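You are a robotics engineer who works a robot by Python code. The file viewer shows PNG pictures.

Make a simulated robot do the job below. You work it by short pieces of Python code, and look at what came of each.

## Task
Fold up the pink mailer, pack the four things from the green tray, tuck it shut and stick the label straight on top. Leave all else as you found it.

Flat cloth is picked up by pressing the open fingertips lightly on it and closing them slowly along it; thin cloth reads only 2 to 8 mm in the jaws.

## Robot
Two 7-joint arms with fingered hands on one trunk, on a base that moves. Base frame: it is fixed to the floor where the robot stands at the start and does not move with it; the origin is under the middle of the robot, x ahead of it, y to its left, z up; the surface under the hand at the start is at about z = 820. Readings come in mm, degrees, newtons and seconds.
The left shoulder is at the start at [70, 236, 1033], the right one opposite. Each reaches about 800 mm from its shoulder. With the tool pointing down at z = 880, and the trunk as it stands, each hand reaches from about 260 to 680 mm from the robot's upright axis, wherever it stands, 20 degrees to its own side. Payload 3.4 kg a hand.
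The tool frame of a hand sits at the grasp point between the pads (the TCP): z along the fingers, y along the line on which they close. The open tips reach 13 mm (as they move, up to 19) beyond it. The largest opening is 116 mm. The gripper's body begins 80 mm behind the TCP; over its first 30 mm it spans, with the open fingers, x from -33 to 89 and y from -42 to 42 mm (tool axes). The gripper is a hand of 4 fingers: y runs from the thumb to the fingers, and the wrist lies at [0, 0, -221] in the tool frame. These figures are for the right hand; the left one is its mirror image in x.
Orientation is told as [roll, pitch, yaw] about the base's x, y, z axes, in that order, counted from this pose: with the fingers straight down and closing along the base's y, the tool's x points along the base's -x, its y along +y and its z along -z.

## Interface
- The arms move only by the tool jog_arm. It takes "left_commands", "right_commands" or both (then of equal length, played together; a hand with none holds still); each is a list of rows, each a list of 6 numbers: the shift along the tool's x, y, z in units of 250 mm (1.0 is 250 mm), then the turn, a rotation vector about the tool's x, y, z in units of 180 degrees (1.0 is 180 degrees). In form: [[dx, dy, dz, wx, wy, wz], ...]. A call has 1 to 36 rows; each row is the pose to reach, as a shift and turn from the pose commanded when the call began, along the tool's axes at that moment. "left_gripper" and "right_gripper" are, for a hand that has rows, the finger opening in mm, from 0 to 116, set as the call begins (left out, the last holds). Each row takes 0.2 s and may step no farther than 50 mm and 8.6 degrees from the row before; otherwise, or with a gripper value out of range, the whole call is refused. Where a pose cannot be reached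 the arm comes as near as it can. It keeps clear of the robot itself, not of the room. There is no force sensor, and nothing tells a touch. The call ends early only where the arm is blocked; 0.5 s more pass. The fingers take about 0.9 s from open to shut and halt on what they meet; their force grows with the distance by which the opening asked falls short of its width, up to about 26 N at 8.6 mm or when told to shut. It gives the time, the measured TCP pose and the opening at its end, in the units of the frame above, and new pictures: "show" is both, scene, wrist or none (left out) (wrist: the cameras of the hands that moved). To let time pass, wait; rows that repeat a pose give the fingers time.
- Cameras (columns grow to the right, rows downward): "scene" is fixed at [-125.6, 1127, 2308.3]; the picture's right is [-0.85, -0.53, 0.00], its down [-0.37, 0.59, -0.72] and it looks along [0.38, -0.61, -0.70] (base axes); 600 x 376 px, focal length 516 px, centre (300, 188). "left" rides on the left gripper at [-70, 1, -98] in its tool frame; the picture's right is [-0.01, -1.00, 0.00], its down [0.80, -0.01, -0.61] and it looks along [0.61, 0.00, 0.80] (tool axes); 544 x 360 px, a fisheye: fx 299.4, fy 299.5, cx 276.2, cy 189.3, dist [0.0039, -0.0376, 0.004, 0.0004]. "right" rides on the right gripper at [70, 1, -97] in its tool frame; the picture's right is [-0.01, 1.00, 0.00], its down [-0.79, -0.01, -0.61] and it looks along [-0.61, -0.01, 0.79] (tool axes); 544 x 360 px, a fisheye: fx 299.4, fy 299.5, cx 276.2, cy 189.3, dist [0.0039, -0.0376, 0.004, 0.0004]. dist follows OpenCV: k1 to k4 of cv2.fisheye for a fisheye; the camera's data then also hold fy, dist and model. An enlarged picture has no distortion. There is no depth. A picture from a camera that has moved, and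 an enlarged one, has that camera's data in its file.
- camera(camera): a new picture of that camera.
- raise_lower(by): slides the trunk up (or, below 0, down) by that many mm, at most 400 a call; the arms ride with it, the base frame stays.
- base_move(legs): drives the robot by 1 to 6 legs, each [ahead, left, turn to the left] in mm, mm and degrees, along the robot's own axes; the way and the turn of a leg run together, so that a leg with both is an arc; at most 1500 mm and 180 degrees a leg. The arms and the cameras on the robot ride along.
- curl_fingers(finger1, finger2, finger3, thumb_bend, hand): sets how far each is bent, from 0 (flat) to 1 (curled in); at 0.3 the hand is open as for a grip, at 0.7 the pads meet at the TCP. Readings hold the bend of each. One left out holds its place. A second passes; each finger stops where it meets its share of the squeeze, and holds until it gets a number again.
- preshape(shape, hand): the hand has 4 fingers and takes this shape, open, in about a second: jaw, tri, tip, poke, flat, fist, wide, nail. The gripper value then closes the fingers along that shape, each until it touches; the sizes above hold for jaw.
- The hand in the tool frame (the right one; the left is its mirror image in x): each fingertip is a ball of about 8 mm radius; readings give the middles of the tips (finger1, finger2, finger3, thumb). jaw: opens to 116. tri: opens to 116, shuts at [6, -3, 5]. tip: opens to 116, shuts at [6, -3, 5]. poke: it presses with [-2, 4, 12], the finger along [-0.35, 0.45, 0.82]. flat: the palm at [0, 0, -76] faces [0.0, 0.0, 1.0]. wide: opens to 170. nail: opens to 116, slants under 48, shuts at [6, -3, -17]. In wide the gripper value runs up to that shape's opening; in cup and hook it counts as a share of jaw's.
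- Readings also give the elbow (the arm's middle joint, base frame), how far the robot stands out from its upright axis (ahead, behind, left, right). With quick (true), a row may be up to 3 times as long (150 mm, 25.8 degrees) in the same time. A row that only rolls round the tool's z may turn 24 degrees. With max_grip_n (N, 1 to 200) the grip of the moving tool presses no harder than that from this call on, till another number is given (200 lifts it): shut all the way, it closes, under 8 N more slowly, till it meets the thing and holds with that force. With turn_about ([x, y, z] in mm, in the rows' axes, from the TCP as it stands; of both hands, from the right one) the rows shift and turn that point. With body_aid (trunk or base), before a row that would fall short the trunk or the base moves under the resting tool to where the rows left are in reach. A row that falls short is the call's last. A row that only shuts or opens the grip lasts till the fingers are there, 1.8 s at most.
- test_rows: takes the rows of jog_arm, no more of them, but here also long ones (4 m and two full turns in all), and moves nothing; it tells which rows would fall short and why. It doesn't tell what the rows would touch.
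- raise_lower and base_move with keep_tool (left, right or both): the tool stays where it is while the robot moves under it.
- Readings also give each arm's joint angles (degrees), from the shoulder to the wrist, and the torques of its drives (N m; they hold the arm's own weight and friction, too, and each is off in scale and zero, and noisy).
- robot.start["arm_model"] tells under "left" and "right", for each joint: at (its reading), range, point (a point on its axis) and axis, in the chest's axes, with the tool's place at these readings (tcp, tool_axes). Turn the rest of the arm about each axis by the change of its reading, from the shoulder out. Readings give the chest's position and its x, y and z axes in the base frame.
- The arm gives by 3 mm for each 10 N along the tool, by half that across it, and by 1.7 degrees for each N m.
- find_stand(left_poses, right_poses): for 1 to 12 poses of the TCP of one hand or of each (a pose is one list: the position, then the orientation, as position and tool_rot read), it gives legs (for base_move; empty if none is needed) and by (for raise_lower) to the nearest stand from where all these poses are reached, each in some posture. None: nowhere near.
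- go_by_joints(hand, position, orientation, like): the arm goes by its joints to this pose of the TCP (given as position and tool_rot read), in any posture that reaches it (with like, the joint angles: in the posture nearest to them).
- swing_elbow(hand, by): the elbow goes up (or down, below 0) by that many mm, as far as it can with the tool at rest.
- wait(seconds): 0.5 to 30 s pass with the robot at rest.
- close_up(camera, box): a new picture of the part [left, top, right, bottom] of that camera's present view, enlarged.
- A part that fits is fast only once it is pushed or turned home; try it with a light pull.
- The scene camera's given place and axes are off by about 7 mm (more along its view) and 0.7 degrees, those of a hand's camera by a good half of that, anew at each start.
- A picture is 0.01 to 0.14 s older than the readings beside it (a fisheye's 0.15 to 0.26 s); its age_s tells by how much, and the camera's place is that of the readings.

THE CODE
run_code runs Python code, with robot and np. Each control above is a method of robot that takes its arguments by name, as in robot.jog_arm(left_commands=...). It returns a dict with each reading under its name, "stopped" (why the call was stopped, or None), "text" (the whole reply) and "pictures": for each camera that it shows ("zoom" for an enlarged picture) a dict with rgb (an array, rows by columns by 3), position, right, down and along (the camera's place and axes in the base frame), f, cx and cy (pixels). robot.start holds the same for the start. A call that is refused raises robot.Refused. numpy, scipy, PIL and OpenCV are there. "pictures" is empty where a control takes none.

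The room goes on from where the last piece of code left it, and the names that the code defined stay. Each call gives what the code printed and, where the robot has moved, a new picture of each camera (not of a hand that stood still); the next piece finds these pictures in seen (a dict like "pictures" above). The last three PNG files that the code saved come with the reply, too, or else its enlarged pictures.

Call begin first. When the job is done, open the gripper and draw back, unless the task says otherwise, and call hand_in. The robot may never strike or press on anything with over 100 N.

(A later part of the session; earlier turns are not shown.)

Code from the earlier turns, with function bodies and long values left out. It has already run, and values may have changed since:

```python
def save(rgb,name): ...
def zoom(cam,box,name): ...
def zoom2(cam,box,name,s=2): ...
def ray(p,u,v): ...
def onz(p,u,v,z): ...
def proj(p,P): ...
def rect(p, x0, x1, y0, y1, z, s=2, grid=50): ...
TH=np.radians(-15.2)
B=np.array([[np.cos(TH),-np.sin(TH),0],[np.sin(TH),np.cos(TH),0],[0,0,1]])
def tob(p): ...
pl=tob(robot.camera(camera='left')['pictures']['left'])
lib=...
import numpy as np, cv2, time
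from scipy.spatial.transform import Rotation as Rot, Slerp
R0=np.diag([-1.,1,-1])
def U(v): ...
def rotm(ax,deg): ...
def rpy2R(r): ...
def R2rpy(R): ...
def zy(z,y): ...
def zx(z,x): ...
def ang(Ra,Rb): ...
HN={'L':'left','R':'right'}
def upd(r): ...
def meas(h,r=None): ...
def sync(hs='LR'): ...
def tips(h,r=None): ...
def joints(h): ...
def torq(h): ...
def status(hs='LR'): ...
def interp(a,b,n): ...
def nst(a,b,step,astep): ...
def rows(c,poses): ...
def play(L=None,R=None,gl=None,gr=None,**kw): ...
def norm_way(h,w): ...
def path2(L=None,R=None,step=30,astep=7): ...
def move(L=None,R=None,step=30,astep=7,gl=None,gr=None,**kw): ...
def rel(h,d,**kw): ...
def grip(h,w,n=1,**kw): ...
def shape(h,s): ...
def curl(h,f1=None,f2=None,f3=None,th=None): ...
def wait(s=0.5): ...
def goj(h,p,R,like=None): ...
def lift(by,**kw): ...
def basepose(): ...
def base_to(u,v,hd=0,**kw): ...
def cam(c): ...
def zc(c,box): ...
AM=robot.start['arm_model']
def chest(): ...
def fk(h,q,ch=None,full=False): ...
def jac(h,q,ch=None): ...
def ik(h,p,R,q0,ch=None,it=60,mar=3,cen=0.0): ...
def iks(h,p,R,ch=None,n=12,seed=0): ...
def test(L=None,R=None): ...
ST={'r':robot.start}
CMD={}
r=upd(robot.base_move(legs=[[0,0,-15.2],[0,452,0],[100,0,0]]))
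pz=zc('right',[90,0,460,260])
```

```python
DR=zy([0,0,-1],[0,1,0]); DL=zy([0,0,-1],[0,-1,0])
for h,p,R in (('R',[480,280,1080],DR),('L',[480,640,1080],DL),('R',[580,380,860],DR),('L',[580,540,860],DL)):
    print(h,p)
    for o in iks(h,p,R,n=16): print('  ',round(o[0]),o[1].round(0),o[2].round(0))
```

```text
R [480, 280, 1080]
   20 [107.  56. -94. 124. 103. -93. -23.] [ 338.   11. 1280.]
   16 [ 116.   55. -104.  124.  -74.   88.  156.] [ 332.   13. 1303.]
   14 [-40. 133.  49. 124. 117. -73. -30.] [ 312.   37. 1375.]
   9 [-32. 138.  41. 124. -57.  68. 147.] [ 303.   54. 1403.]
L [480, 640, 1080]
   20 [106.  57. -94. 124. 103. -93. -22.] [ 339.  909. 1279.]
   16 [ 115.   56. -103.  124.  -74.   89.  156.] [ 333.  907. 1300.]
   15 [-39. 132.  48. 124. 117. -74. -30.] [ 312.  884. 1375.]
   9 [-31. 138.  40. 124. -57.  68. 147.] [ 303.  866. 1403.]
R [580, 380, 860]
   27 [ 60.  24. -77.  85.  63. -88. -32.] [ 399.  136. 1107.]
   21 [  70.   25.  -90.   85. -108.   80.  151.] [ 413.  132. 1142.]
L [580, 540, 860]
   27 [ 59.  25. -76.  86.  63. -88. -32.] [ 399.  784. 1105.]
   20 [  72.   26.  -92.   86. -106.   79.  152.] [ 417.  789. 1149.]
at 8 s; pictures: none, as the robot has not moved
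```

```python
goj('R',[490,280,1120],DR,like=[107,56,-94,120,103,-95,-23]); status()
goj('L',[490,660,1120],DL,like=[107,56,-94,120,103,-95,-23]); status()
```

```text
L p [ 456.2  878.5 1148.9] err [ 2.3 -0.6 -2. ] aerr 0.1 z [-0. -0. -1.] y [ 0.  1. -0.] w 115.9 q [ -26.   88.   53.  114.  100. -115.  115.]
R p [ 489.7  280.3 1120.2] err [-0.3  0.3  0.2] aerr 0.1 z [-0. -0. -1.] y [-0.  1. -0.] w 116.0 q [ 105.   54.  -86.  120.  106. -100.  -23.]
L p [ 489.1  660.  1119.9] err [-0.9  0.  -0.1] aerr 0.2 z [ 0.  0. -1.] y [-0. -1. -0.] w 115.9 q [ 106.   59.  -87.  121.  106. -100.  -26.]
R p [ 489.5  279.  1119.8] err [-0.5 -1.  -0.2] aerr 0.1 z [-0. -0. -1.] y [-0.  1. -0.] w 116.0 q [107.  54. -87. 120. 107. -99. -23.]
at 18 s; pictures: scene, right, left
```

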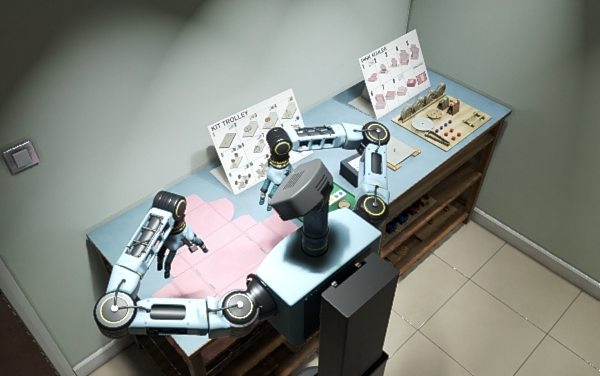

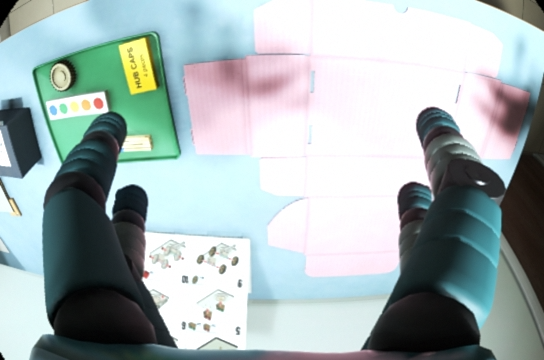

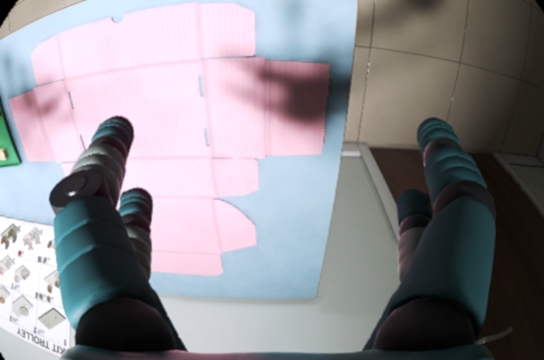

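```python
def zat(c,P,half=30,p=None):
    p=p or cam(c); uv=proj(p,np.array(P,float)); W,H=(600,376) if c=='scene' else (544,360)
    hx=half*W/H
    cx=np.clip(uv[0],hx,W-hx); cy=np.clip(uv[1],half,H-half)
    return zc(c,[cx-hx,cy-half,cx+hx,cy+half])
def img(p,flip=False,s=1):
    im=np.asarray(p['rgb']).astype(np.uint8)
    if flip: im=im[::-1,::-1]
    if s!=1: im=cv2.resize(np.ascontiguousarray(im),None,fx=s,fy=s,interpolation=cv2.INTER_CUBIC)
    return np.ascontiguousarray(im)
def tile(ims,nc=2):
    H=max(i.shape[0] for i in ims); W=max(i.shape[1] for i in ims); nr=(len(ims)+nc-1)//nc
    o=np.zeros((H*nr,W*nc,3),np.uint8)
    for k,i in enumerate(ims): o[(k//nc)*H:(k//nc)*H+i.shape[0],(k%nc)*W:(k%nc)*W+i.shape[1]]=i
    return o
move(R=([480,330,900],DR),L=([480,620,900],DL)); status()
ims=[]
p=cam('right')
for P in ([538,326,822],[540,149,822],[500,236,822],[660,250,822]):
    ims.append(img(zat('right',P,30,p),True))
save(tile(ims),'a.png')
p=cam('left'); ims=[]
for P in ([538,558,822],[540,735,822],[500,650,822],[660,635,822]):
    ims.append(img(zat('left',P,30,p),True))
save(tile(ims),'b.png')
```

```text
L p [481.5 622.6 898.7] err [ 1.5  2.6 -1.3] aerr 0.1 z [ 0.  0. -1.] y [-0. -1. -0.] w 115.9 q [  82.   52. -104.  121.   75.  -76.  -18.]
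R p [480.7 327.  900.5] err [ 0.7 -3.   0.5] aerr 0.1 z [-0. -0. -1.] y [-0.  1. -0.] w 116.0 q [  84.   44. -104.  119.   76.  -76.  -14.]
at 21 s; pictures: scene, right, left, a.png, b.png
```

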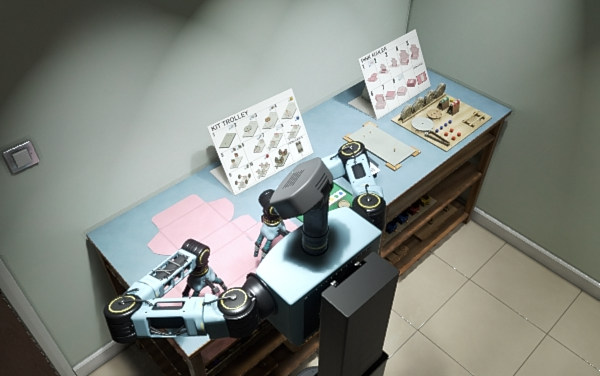

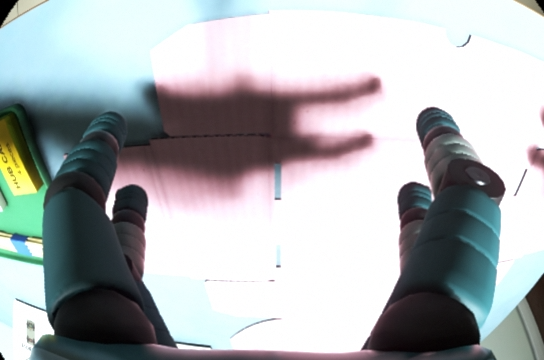

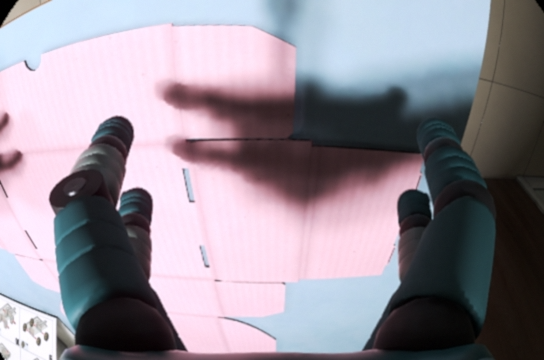

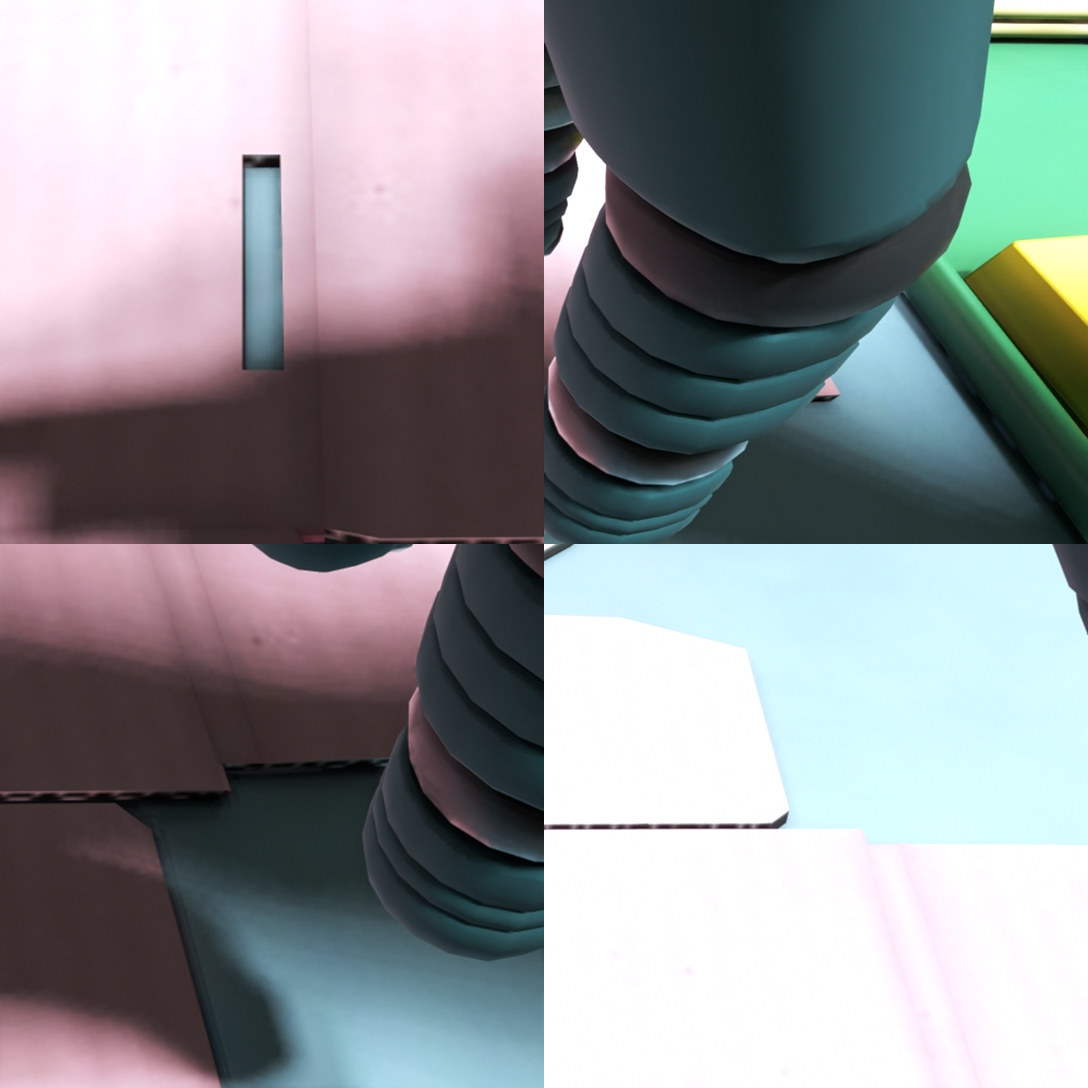

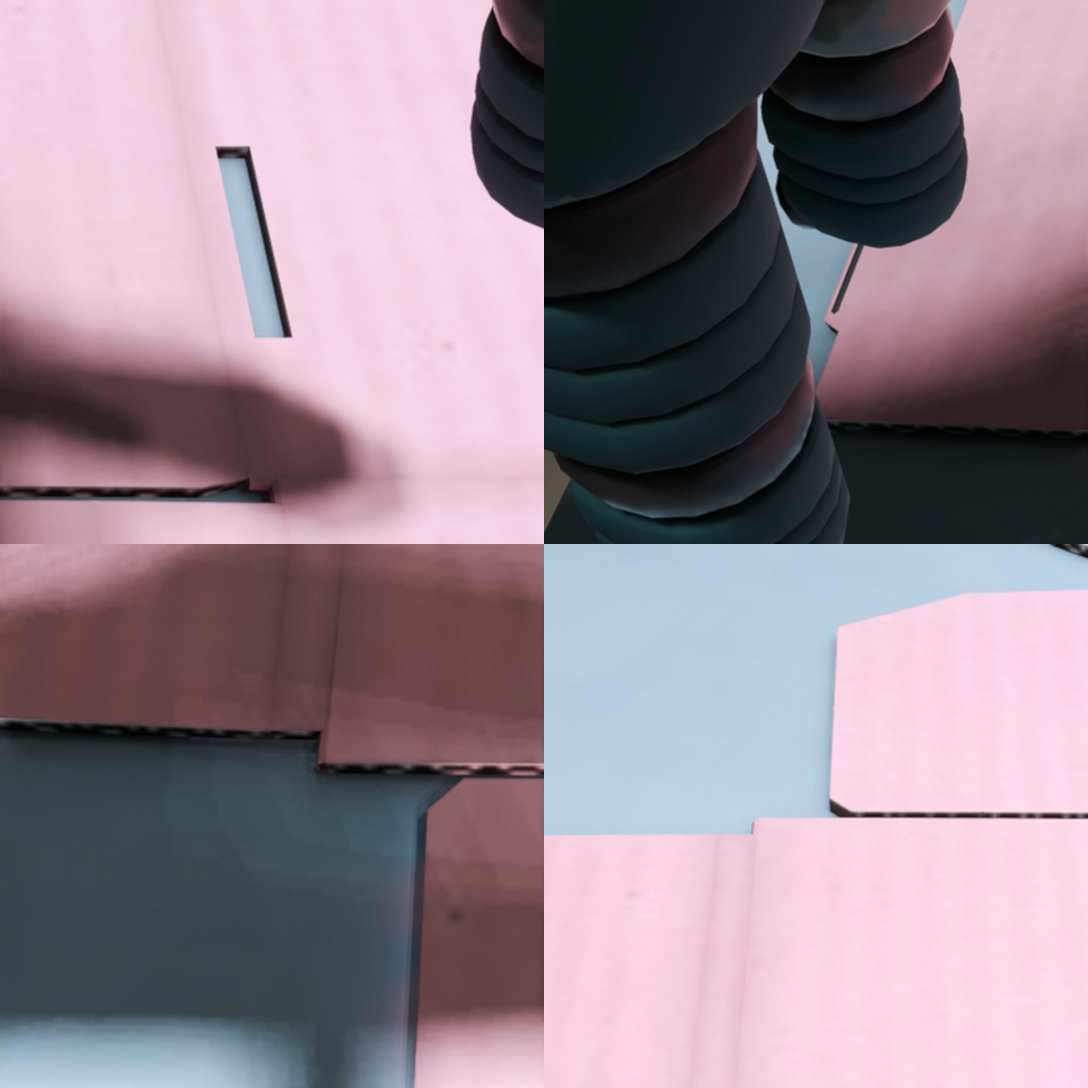

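```python
SL=np.array([[538,326,822.5],[620,326,822.5],[538,558,822.5],[620,558,822.5]])
CN={'L':'left','R':'right'}
def slotfind(c,P,p0):
    uv=proj(p0,P); W,H=(600,376) if c=='scene' else (544,360)
    if not(15<uv[0]<W-15 and 15<uv[1]<H-15): return None
    dist=np.linalg.norm(P-p0['position']); half=float(np.clip(p0['f']*34/dist,14,60))
    pz=zat(c,P,half,p0); s=5; hw=34
    im=rect(pz,P[0]-hw,P[0]+hw,P[1]-hw,P[1]+hw,P[2],s,0).astype(float)
    ch=(im[...,0]-im[...,1])/(im.sum(-1)+30); br=im[...,0]
    bg=cv2.medianBlur(br.astype(np.uint8),81).astype(float)
    m=((br<0.86*bg)|((im[...,0]<im[...,1]-6)&(bg>20))).astype(np.uint8)
    m=cv2.morphologyEx(m,cv2.MORPH_OPEN,np.ones((5,5)))
    m=cv2.morphologyEx(m,cv2.MORPH_CLOSE,np.ones((5,5)))
    n,lab,st,ce=cv2.connectedComponentsWithStats(m)
    for k in range(1,n):
        w,h,a=st[k,2]/s,st[k,3]/s,st[k,4]/s/s
        if 4<w<7.5 and 28.5<h<33.5 and a>0.75*w*h:
            Q=np.array([P[0]+hw-ce[k,1]/s,P[1]+hw-ce[k,0]/s,P[2]])
            return Q,(w,h)
    return None
OBS=[]
def collect(h):
    c=CN[h]; p0=cam(c); tp,tR=meas(h)
    Rc=np.stack([p0['right'],p0['down'],p0['along']],1)
    out=[]
    for k,P in enumerate(SL):
        f=slotfind(c,P,p0)
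        if f is not None:
            OBS.append(dict(h=h,k=k,o=p0['position'].copy(),Rc=Rc,d=U(Rc.T@(f[0]-p0['position'])),tp=tp,tR=tR)); out.append((k,f[0][:2].round(1).tolist(),f[1]))
    print(h,out)
collect('R');collect('L')
Z=[0,0,1];X=[1,0,0];Y=[0,1,0]
move(L=([450,800,1050],DL))
for p,R in [([540,330,950],DR),([560,440,1050],DR),([560,400,980],rotm(Z,60)@DR),([620,380,950],rotm(Z,-50)@DR),([540,420,930],rotm(Y,-30)@DR),([640,440,1000],rotm(Y,20)@DR),([600,380,930],rotm(Z,90)@rotm(Y,-25)@DR)]:
    move(R=(p,R),step=45,astep=8); wait(0.5); collect('R')
move(R=([450,150,1050],DR),step=45,astep=8)
```

```text
R [(0, [539.8, 327.2], (np.float64(5.0), np.float64(32.8))), (1, [622.2, 327.3], (np.float64(5.0), np.float64(32.8))), (2, [540.0, 560.2], (np.float64(5.0), np.float64(32.6)))]
L [(1, [623.7, 329.0], (np.float64(5.0), np.float64(32.4))), (2, [543.1, 557.8], (np.float64(5.0), np.float64(32.0))), (3, [624.1, 557.7], (np.float64(5.0), np.float64(32.4)))]
R [(1, [620.7, 325.8], (np.float64(5.0), np.float64(32.4))), (2, [538.4, 557.5], (np.float64(4.8), np.float64(32.6)))]
R [(0, [539.6, 326.3], (np.float64(4.8), np.float64(32.2))), (1, [621.4, 326.4], (np.float64(5.0), np.float64(32.6))), (2, [539.4, 556.7], (np.float64(4.8), np.float64(32.4))), (3, [621.0, 556.8], (np.float64(5.0), np.float64(32.4)))]
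R [(1, [624.5, 322.9], (np.float64(4.8), np.float64(32.4))), (2, [542.4, 554.2], (np.float64(5.0), np.float64(32.6))), (3, [624.3, 554.5], (np.float64(4.8), np.float64(32.4)))]
R [(0, [538.4, 330.8], (np.float64(5.0), np.float64(32.4))), (1, [620.0, 330.8], (np.float64(4.8), np.float64(32.4)))]
R [(0, [537.0, 327.8], (np.float64(4.8), np.float64(32.2))), (1, [618.3, 327.7], (np.float64(4.8), np.float64(32.2))), (2, [536.9, 556.3], (np.float64(4.8), np.float64(32.2)))]
R [(0, [538.0, 325.5], (np.float64(5.0), np.float64(32.6))), (1, [620.3, 325.5], (np.float64(5.0), np.float64(32.6))), (2, [537.9, 557.5], (np.float64(5.0), np.float64(32.6))), (3, [620.4, 557.5], (np.float64(5.0), np.float64(32.8)))]
R [(2, [546.2, 552.4], (np.float64(5.0), np.float64(32.4))), (3, [627.4, 552.5], (np.float64(5.2), np.float64(32.2)))]
at 46 s; pictures: scene, right, left, 083_zoom.png, 087_zoom.png, 088_zoom.png
```

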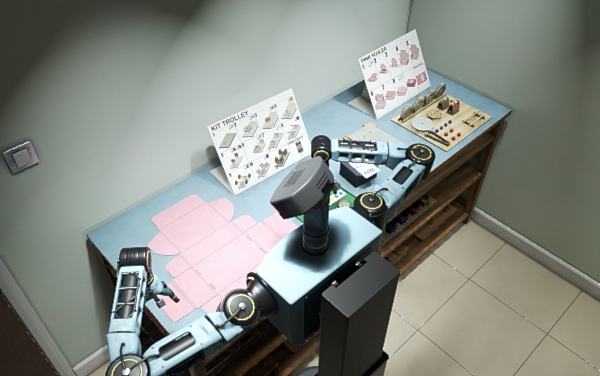

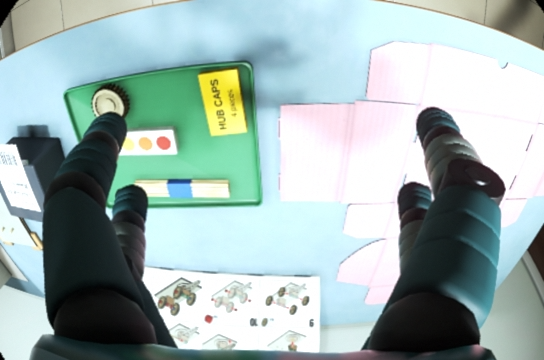

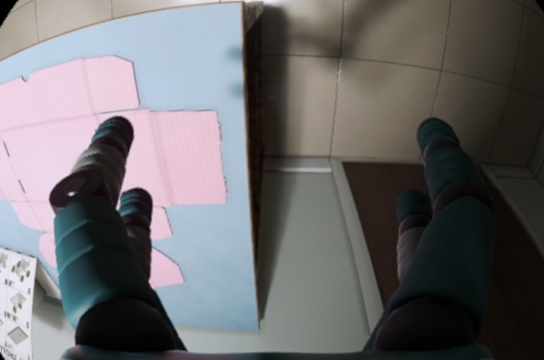

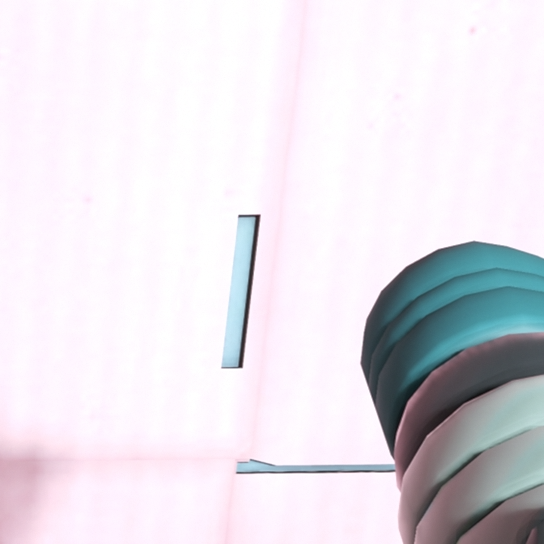

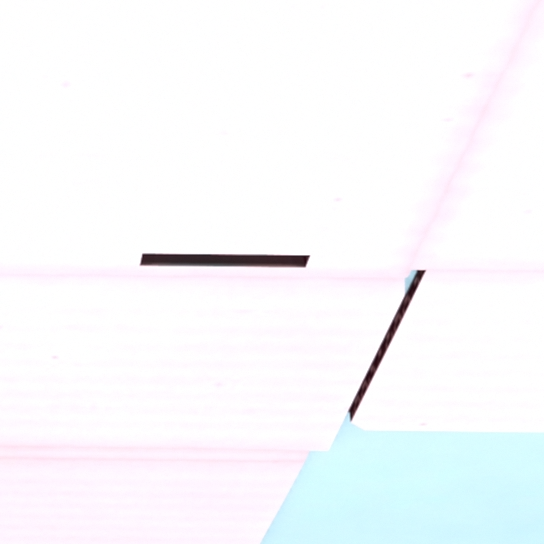

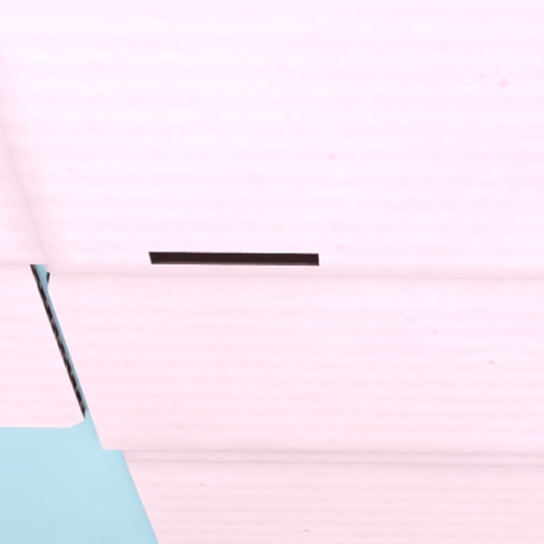

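```python
def mir(p,R,v0=442):
    M=np.diag([1.,-1,1]); p=np.array(p,float); return np.array([p[0],2*v0-p[1],p[2]]), M@R@np.diag([-1.,1,1])
for p,R in [([540,330,950],DR),([560,440,1050],DR),([560,400,980],rotm(Z,60)@DR),([620,380,950],rotm(Z,-50)@DR),([540,420,930],rotm(Y,-30)@DR),([640,440,1000],rotm(Y,20)@DR),([600,380,930],rotm(Z,90)@rotm(Y,-25)@DR)]:
    move(L=mir(p,R),step=45,astep=8); wait(0.5); collect('L')
move(L=([400,850,1050],DL),step=45,astep=8)
p0=cam('scene'); SOB=[]
for k,P in enumerate(SL):
    f=slotfind('scene',P+[17,10,0],p0); print(k,f)
    if f is not None: SOB.append((k,f[0]))
status()
```

```text
L [(0, [541.0, 332.0], (np.float64(5.0), np.float64(32.0))), (3, [622.7, 559.3], (np.float64(5.2), np.float64(32.0)))]
L [(0, [542.3, 331.3], (np.float64(5.0), np.float64(32.0))), (1, [623.3, 331.3], (np.float64(5.0), np.float64(32.0))), (2, [542.5, 559.9], (np.float64(5.0), np.float64(32.2))), (3, [623.5, 559.7], (np.float64(5.0), np.float64(32.2)))]
L [(0, [543.2, 329.6], (np.float64(4.8), np.float64(32.4))), (1, [624.7, 329.4], (np.float64(4.8), np.float64(32.4))), (3, [624.6, 559.3], (np.float64(5.0), np.float64(32.4)))]
L [(2, [543.1, 557.3], (np.float64(4.8), np.float64(32.0)))]
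L [(0, [541.3, 329.0], (np.float64(5.0), np.float64(32.0))), (1, [622.2, 329.0], (np.float64(5.2), np.float64(32.2))), (2, [541.0, 556.5], (np.float64(4.8), np.float64(32.0))), (3, [621.6, 556.8], (np.float64(5.0), np.float64(32.2)))]
L [(0, [543.3, 329.9], (np.float64(5.0), np.float64(32.2))), (1, [624.4, 329.8], (np.float64(4.8), np.float64(32.2))), (2, [543.2, 558.9], (np.float64(4.8), np.float64(32.2))), (3, [624.3, 559.0], (np.float64(5.0), np.float64(32.2)))]
L [(0, [544.7, 334.5], (np.float64(5.0), np.float64(32.0))), (1, [624.7, 334.8], (np.float64(4.8), np.float64(31.8)))]
0 (array([553.14493426, 339.71492653, 822.5       ]), (np.float64(5.2), np.float64(32.2)))
1 (array([634.23069409, 339.96627249, 822.5       ]), (np.float64(5.2), np.float64(32.4)))
2 (array([552.2828469 , 568.30445469, 822.5       ]), (np.float64(5.4), np.float64(32.2)))
3 (array([633.32511324, 568.64932058, 822.5       ]), (np.float64(5.2), np.float64(32.4)))
L p [ 388.1  851.7 1033.2] err [-11.9   1.7 -16.8] aerr 3.6 z [ 0.06 -0.   -1.  ] y [ 0. -1.  0.] w 115.9 q [100. 114. -93. 139.  90. -94. -64.]
R p [ 446.7  148.3 1045. ] err [-3.3 -1.7 -5. ] aerr 1.2 z [ 0.02  0.   -1.  ] y [-0.  1.  0.] w 116.0 q [ 91.  88. -84. 133.  94. -94. -44.]
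at 70 s; pictures: scene, left, 138_zoom.png, 139_zoom.png, 140_zoom.png
```

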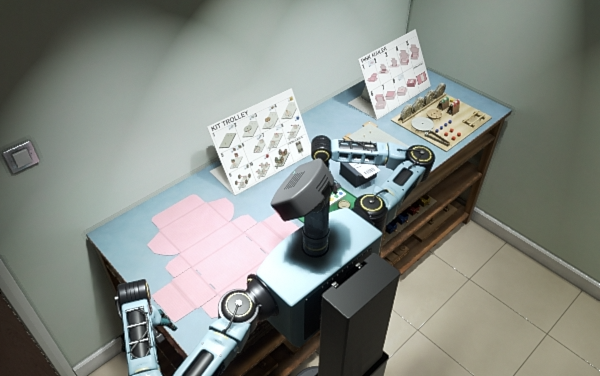

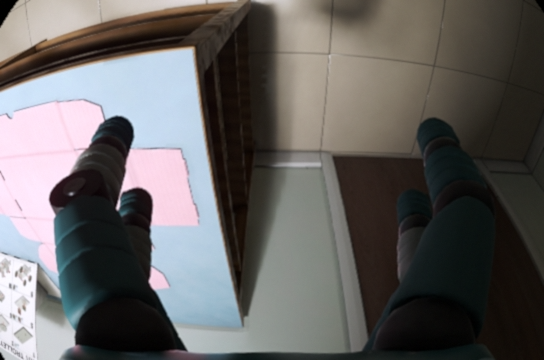

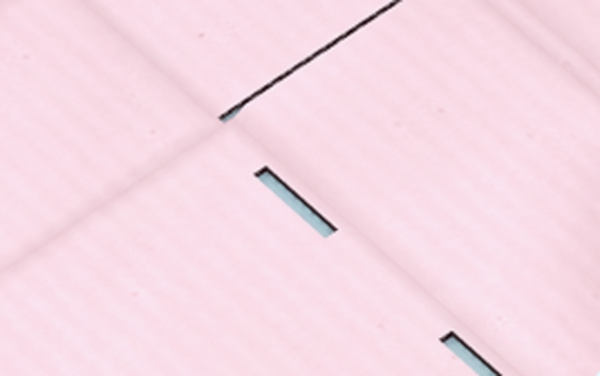

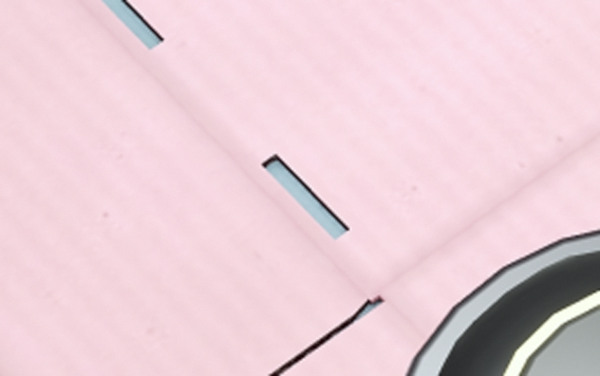

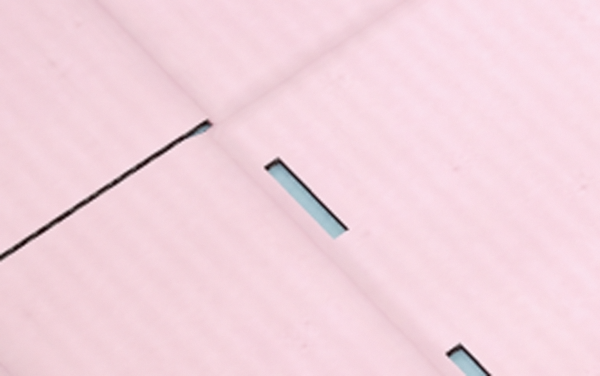

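```python
from scipy.optimize import least_squares
def slots_of(x):
    cu,cv_,z,yaw,da,db=x; Rz=rotm(Z,yaw)
    return np.array([[cu,cv_,z]+Rz@np.array([sa*da,sb*db,0]) for sa,sb in((-1,-1),(1,-1),(-1,1),(1,1))])
def res(x):
    S=slots_of(x[:6]); r=[]
    for o in OBS:
        c=x[6:12] if o['h']=='R' else x[12:18]
        Rc=o['Rc']@Rot.from_rotvec(np.radians(c[3:])).as_matrix(); oo=o['o']+o['Rc']@c[:3]
        d=Rc@o['d']; w=S[o['k']]-oo
        r+=list((w-d*(w@d))/0.5)
    r+=list(x[6:9]/4)+list(x[12:15]/4)+list(x[9:12]/0.5)+list(x[15:18]/0.5)
    return np.array(r)
s=least_squares(res,np.r_[581,443,822.5,0,40.5,114.5,np.zeros(12)],loss='soft_l1')
print(s.x.round(2)); print(np.sqrt((res(s.x)[:-12]**2).mean()*1.5)*0.5, np.sqrt(np.diag(np.linalg.inv(s.jac.T@s.jac))).round(2))
CAL={'right':s.x[6:12],'left':s.x[12:18]}
S=slots_of(s.x[:6]); 
ps=cam('scene'); Rs=np.stack([ps['right'],ps['down'],ps['along']],1)
def res2(c):
    r=[]
    for k,Q in SOB:
        d0=U(Rs.T@(Q-ps['position'])); d=Rs@Rot.from_rotvec(np.radians(c[3:])).as_matrix()@d0; w=S[k]-(ps['position']+Rs@c[:3])
        r+=list((w-d*(w@d))/0.3)
    return np.r_[r,c[:3]/[6,6,10],c[3:]/0.6]
s2=least_squares(res2,np.zeros(6)); print(s2.x.round(2),(res2(s2.x)[:-6]*0.3).round(2))
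CAL['scene']=s2.x
def fix(c,p):
    q=tob(p); Rc=np.stack([q['right'],q['down'],q['along']],1); return q,Rc
MAIN={}
def cam(c):
    q=tob(robot.camera(camera=c)['pictures'][c]); Rc=np.stack([q['right'],q['down'],q['along']],1); MAIN[c]=Rc
    return corr(c,q,Rc)
def corr(c,q,Rc):
    k=CAL[c]; D=Rc@Rot.from_rotvec(np.radians(k[3:])).as_matrix()@Rc.T
    q=dict(q); q['position']=q['position']+Rc@k[:3]
    for n in('right','down','along'): q[n]=D@q[n]
    q['cam']=c
    return q
def zc(c,box):
    q=tob(robot.close_up(camera=c,box=[float(b) for b in box])['pictures']['zoom'])
    return corr(c,q,MAIN[c])   # call cam(c) first
ps=cam('scene')
pz=zc('scene',[140,185,310,325])
save(rect(pz,370,1000,120,780,s.x[2],1.7),'r1.png')
```

```text
[584.29 443.66 821.69  -0.13  40.48 114.48   2.05   3.     5.96   0.15  -0.04   0.14   2.11   1.5    2.16   0.23  -0.47  -0.12]
0.580893626511055 [0.21 0.21 0.48 0.1  0.13 0.17 0.77 0.84 0.54 0.15 0.14 0.09 0.96 0.95 0.53 0.16 0.18 0.09]
[ 0.99 -0.36 -1.58 -0.03  0.42  0.17] [-0.01 -0.02  0.02 -0.02  0.01 -0.02  0.    0.01 -0.    0.02  0.    0.01]
at 70 s; pictures: r1.png
```

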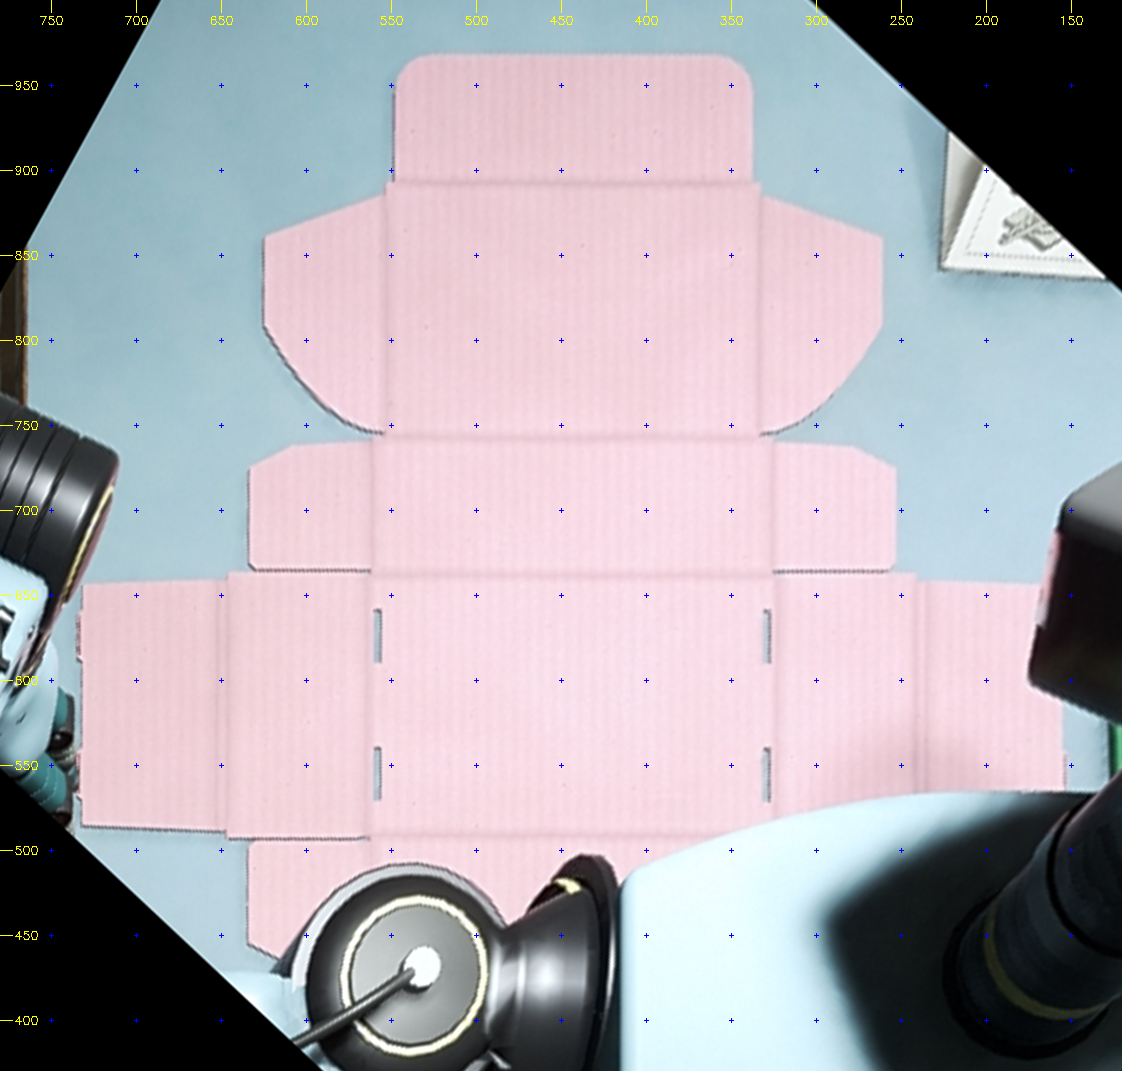

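```python
C0=np.array([584.3,443.7,821.7]); YAW0=-0.13
def local(p,C,yaw):
    q=dict(p); Rz=rotm(Z,yaw).T
    q['position']=Rz@(p['position']-np.array(C))
    for n in('right','down','along'): q[n]=Rz@p[n]
    return q
def zrect(c,C,yaw,a0,a1,b0,b1,s,z=0,grid=10,p=None):
    p=p or cam(c); pl=local(p,C,yaw)
    uv=proj(pl,np.array([[a,b,z] for a in(a0,a1) for b in (b0,b1)],float)); lo=uv.min(0); hi=uv.max(0)
    W,H=(600,376) if c=='scene' else (544,360)
    pz=zc(c,[max(lo[0],0),max(lo[1],0),min(hi[0],W),min(hi[1],H)])
    return rect(local(pz,C,yaw),a0,a1,b0,b1,z,s,grid)
save(zrect('scene',C0,YAW0,-90,170,-300,-90,4.5,grid=20),'a.png')
save(zrect('scene',C0,YAW0,60,400,-200,-60,3.5,grid=20),'b.png')
save(zrect('scene',C0,YAW0,-100,100,100,300,5.5,grid=20),'c.png')
```

```text
at 70 s; pictures: a.png, b.png, c.png
```

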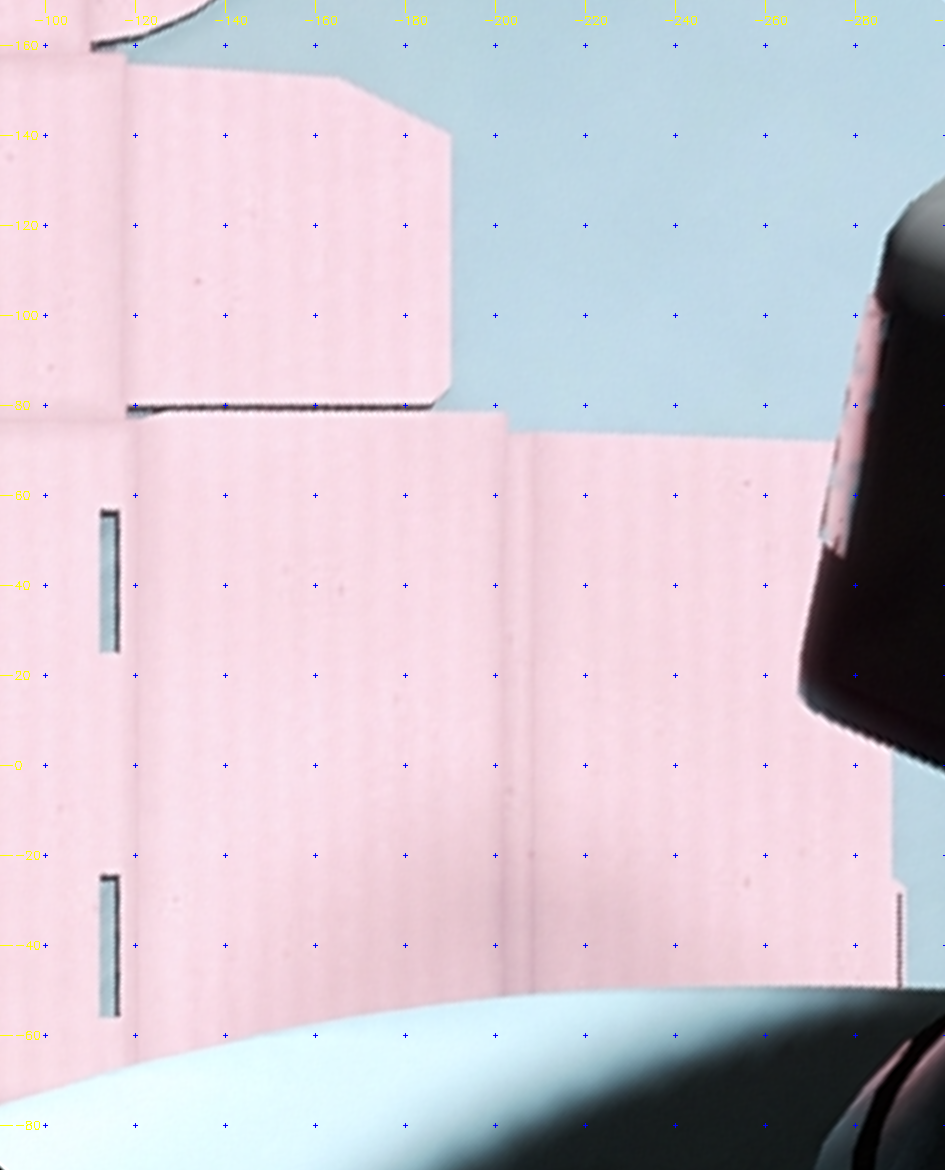

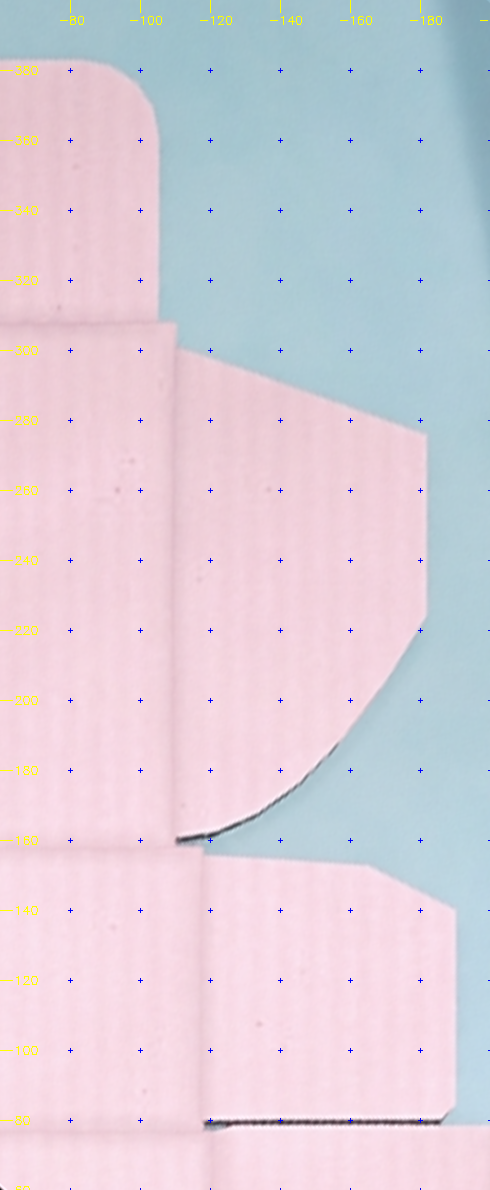

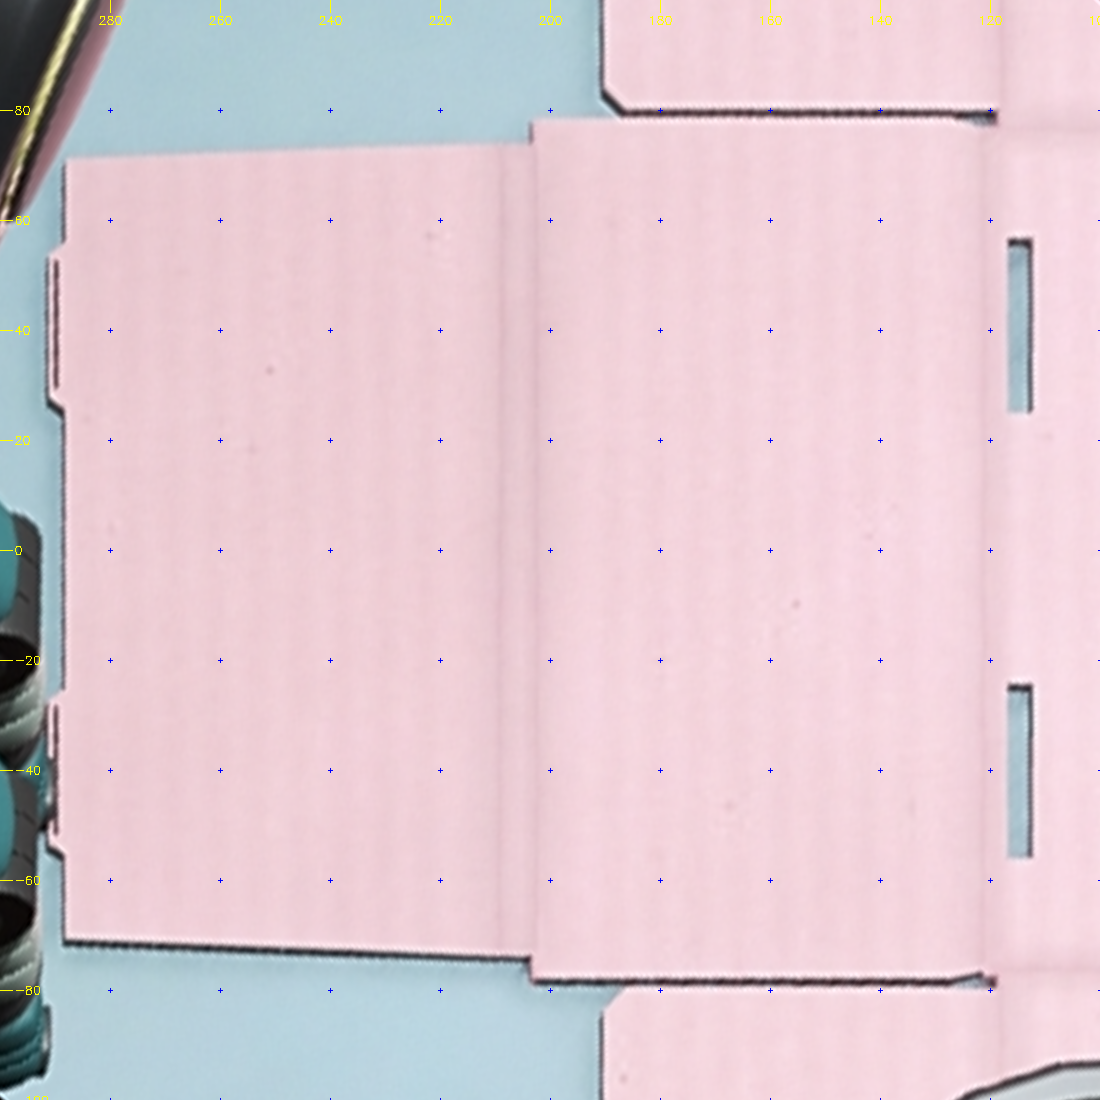

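```python
RN=zy([0,0,-1],[-1,0,0])   # right, natural: camera on the outer side
LN=mir([0,0,0],RN)[1]
print(RN,LN)
sync()
RLook=rotm(X,-52.5)@LN
print(RLook[:,2], RLook@np.array([0.61,0,0.8]))
move(L=([520,750,1000],DL),R=([540,300,1000],DR),step=45)
move(L=([540,570,1000],RLook),R=([540,330,960],RN),step=45); wait(); status()
def handview(name=None):
    p=cam('left'); tp,tR=meas('R')
    pz=zat('left',tp+tR@np.array([0,0,-55]),95,p)
    # rectify in the tool's y-z plane at x=-19 (near side)
    q=dict(pz); M=np.stack([-tR[:,2],tR[:,1],-tR[:,0]],1)
    if np.linalg.det(M)<0: M[:,1]*=-1
    q['position']=M.T@(pz['position']-tp)
    for n in('right','down','along'): q[n]=M.T@pz[n]
    return rect(q,-30,150,-110,110,19,2.5,20)
ims=[]
for sh,w in (('jaw',116),('jaw',0),('flat',None),('poke',None),('nail',45),('nail',0)):
    shape('R',sh)
    if w is not None: grip('R',w,5)
    wait(0.5); ims.append(handview()); print(sh,w,ST['r']['right_bend'],ST['r']['right_fingertips'])
save(tile(ims,3),'a.png')
```

```text
[[-0. -1.  0.]
 [-1.  0.  0.]
 [-0.  0. -1.]] [[ 0. -1.  0.]
 [-1.  0.  0.]
 [ 0.  0. -1.]]
[ 0.         -0.79335334 -0.60876143] [ 0.         -1.00602714 -0.00306361]
L p [542.3 569.2 998.7] err [ 2.3 -0.8 -1.3] aerr 0.3 z [-0.   -0.79 -0.61] y [-1.    0.01 -0.  ] w 115.9 q [  80.   66.  -95.  109.  131.  -47. -161.]
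R p [540.4 329.1 958.4] err [ 0.4 -0.9 -1.6] aerr 0.4 z [-0.   -0.01 -1.  ] y [-1.  0.  0.] w 116.0 q [  85.   41.  -94.  108.   84.  -85. -113.]
jaw 116 [0.3, 0.3, 0.3, 0.3] [[19.3, 66.7, 4.9], [-18.1, 65.6, 5.6], [-19.3, -66.4, 5.3], [19.0, -66.5, 5.2]]
jaw 0 [0.7, 0.72, 0.72, 0.7] [[19.3, 6.1, 6.0], [-19.4, 4.5, 3.8], [-18.7, -5.5, 3.5], [19.4, -1.8, 3.0]]
flat None [0.51, 0.65, 0.65, 0.0] [[19.7, 30.5, 15.0], [-19.6, 9.3, 13.1], [-19.0, -10.0, 13.0], [18.3, 20.2, 1.8]]
poke None [0.73, 0.73, 0.73, 0.29] [[18.8, 12.7, -20.8], [-19.6, 12.6, -21.5], [-18.9, -12.2, -21.0], [2.2, -0.2, 6.2]]
nail 45 [0.59, 0.59, 0.59, 0.48] [[18.8, 27.9, -14.4], [-19.5, 27.3, -13.8], [-19.4, -27.8, -13.4], [18.6, -27.4, -15.5]]
nail 0 [0.76, 0.78, 0.77, 0.57] [[19.0, 5.7, -18.0], [-18.9, 4.1, -18.7], [-18.9, -5.0, -18.0], [19.2, -3.3, -17.7]]
at 100 s; pictures: scene, right, left, a.png
```

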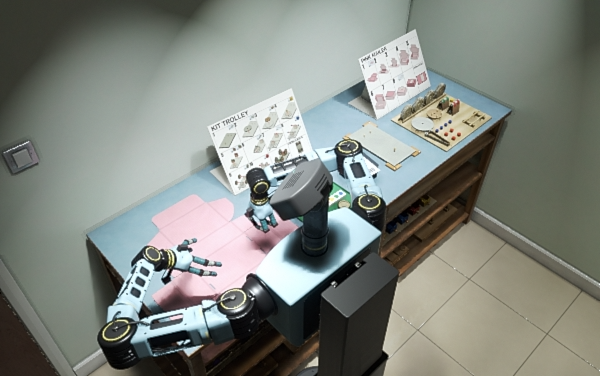

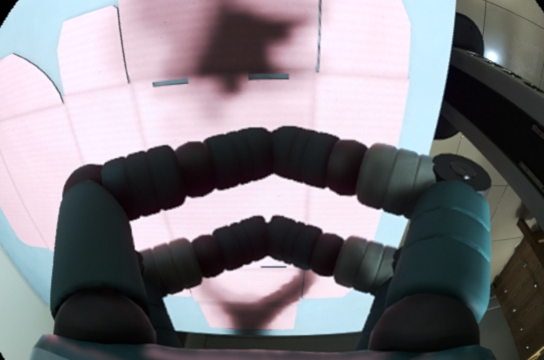

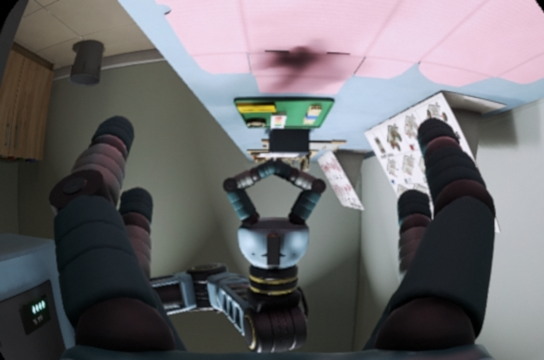

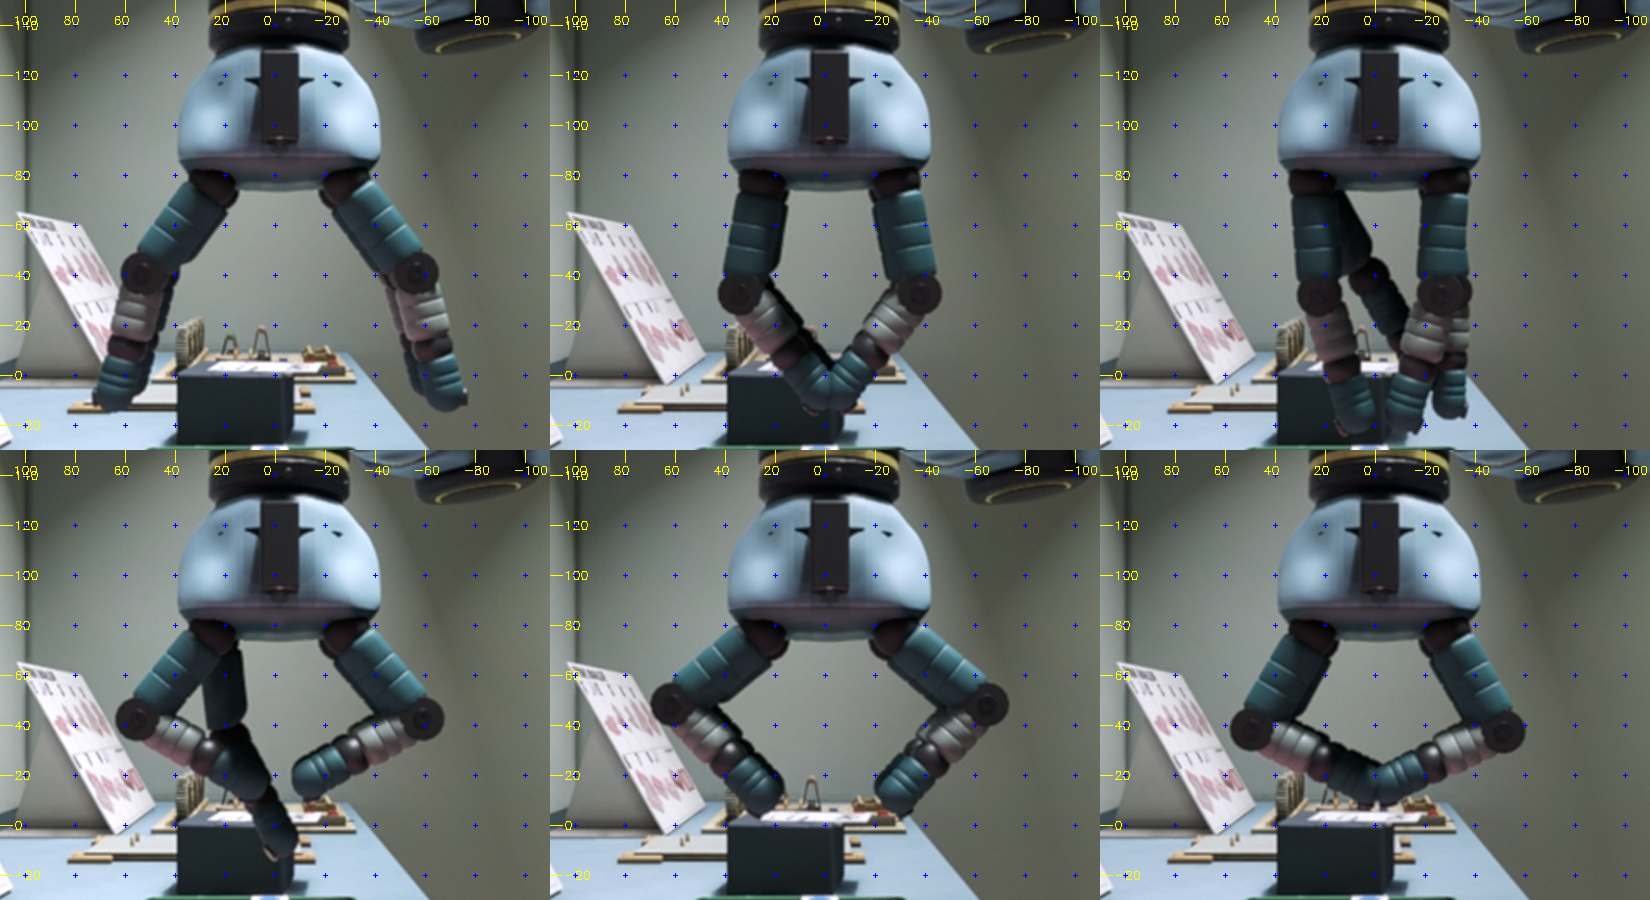

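```python
def handzoom(c3,half,a0,a1,b0,b1,s,grid=5):
    p=cam('left'); tp,tR=meas('R')
    pz=zat('left',tp+tR@np.array(c3),half,p)
    q=dict(pz); M=np.stack([-tR[:,2],tR[:,1],-tR[:,0]],1)
    if np.linalg.det(M)<0: M[:,1]*=-1
    q['position']=M.T@(pz['position']-tp)
    for n in('right','down','along'): q[n]=M.T@pz[n]
    return rect(q,a0,a1,b0,b1,19,s,grid)
ims=[]
grip('R',45,5); wait(); ims.append(handzoom([-19,0,-14],35,-5,40,-50,50,8,10))
grip('R',24,5); wait(); ims.append(handzoom([-19,0,-14],35,-5,40,-50,50,8,10)); print(ST['r']['right_fingertips'])
shape('R','jaw'); grip('R',24,5); wait(); ims.append(handzoom([-19,0,4],35,-25,20,-50,50,8,10)); print(ST['r']['right_fingertips'])
grip('R',70,5); wait(); ims.append(handzoom([-19,0,4],35,-25,20,-50,50,8,10)); print(ST['r']['right_fingertips'])
save(tile(ims,2),'b.png')
ims=[]
for sh,w in (('tri',0),('tip',0),('fist',None),('wide',170)):
    shape('R',sh)
    if w is not None: grip('R',w,5)
    wait(0.5); ims.append(handview()); print(sh,w,ST['r']['right_bend'],ST['r']['right_fingertips'])
shape('R','jaw')
for b in ((0,0,0,0),(1,1,0,0)):
    curl('R',*b); wait(0.5); ims.append(handview()); print(b,ST['r']['right_bend'],ST['r']['right_fingertips'])
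save(tile(ims,3),'a.png')
```

```text
[[18.9, 20.1, -17.3], [-18.6, 20.1, -16.8], [-19.5, -19.7, -17.9], [19.8, -19.9, -16.4]]
[[18.1, 19.7, 5.1], [-19.0, 19.9, 5.5], [-18.6, -20.7, 5.1], [19.0, -20.1, 5.2]]
[[19.4, 43.2, 5.6], [-19.1, 42.2, 4.4], [-19.5, -42.8, 5.6], [19.1, -42.7, 4.4]]
tri 0 [0.7, 0.71, 0.72, 0.7] [[18.8, 6.7, 3.8], [-19.0, 5.1, 4.5], [-18.7, -3.7, 4.1], [19.2, -2.2, 2.9]]
tip 0 [0.71, 0.71, 0.72, 0.7] [[19.1, 8.2, 4.1], [-18.9, 4.6, 3.8], [-19.1, -3.7, 3.9], [18.9, -3.3, 4.3]]
fist None [0.91, 0.61, 0.82, 0.31] [[18.5, -28.0, -18.5], [-18.8, 17.9, 10.8], [-19.0, 15.0, -5.9], [19.7, -36.5, 12.1]]
wide 170 [0.0, 0.0, 0.0, 0.02] [[18.8, 93.5, -13.1], [-18.6, 93.6, -12.3], [-19.5, -94.6, -13.8], [18.8, -94.1, -13.4]]
(0, 0, 0, 0) [0.0, 0.0, 0.01, 0.01] [[19.5, 93.6, -12.0], [-18.6, 92.6, -11.1], [-18.6, -92.5, -10.6], [19.4, -92.6, -11.2]]
(1, 1, 0, 0) [0.56, 0.61, 0.01, 0.01] [[19.2, 24.8, 11.7], [-19.0, 19.8, 7.0], [-18.6, -92.5, -10.6], [19.4, -92.6, -11.2]]
at 133 s; pictures: scene, right, b.png, a.png
```

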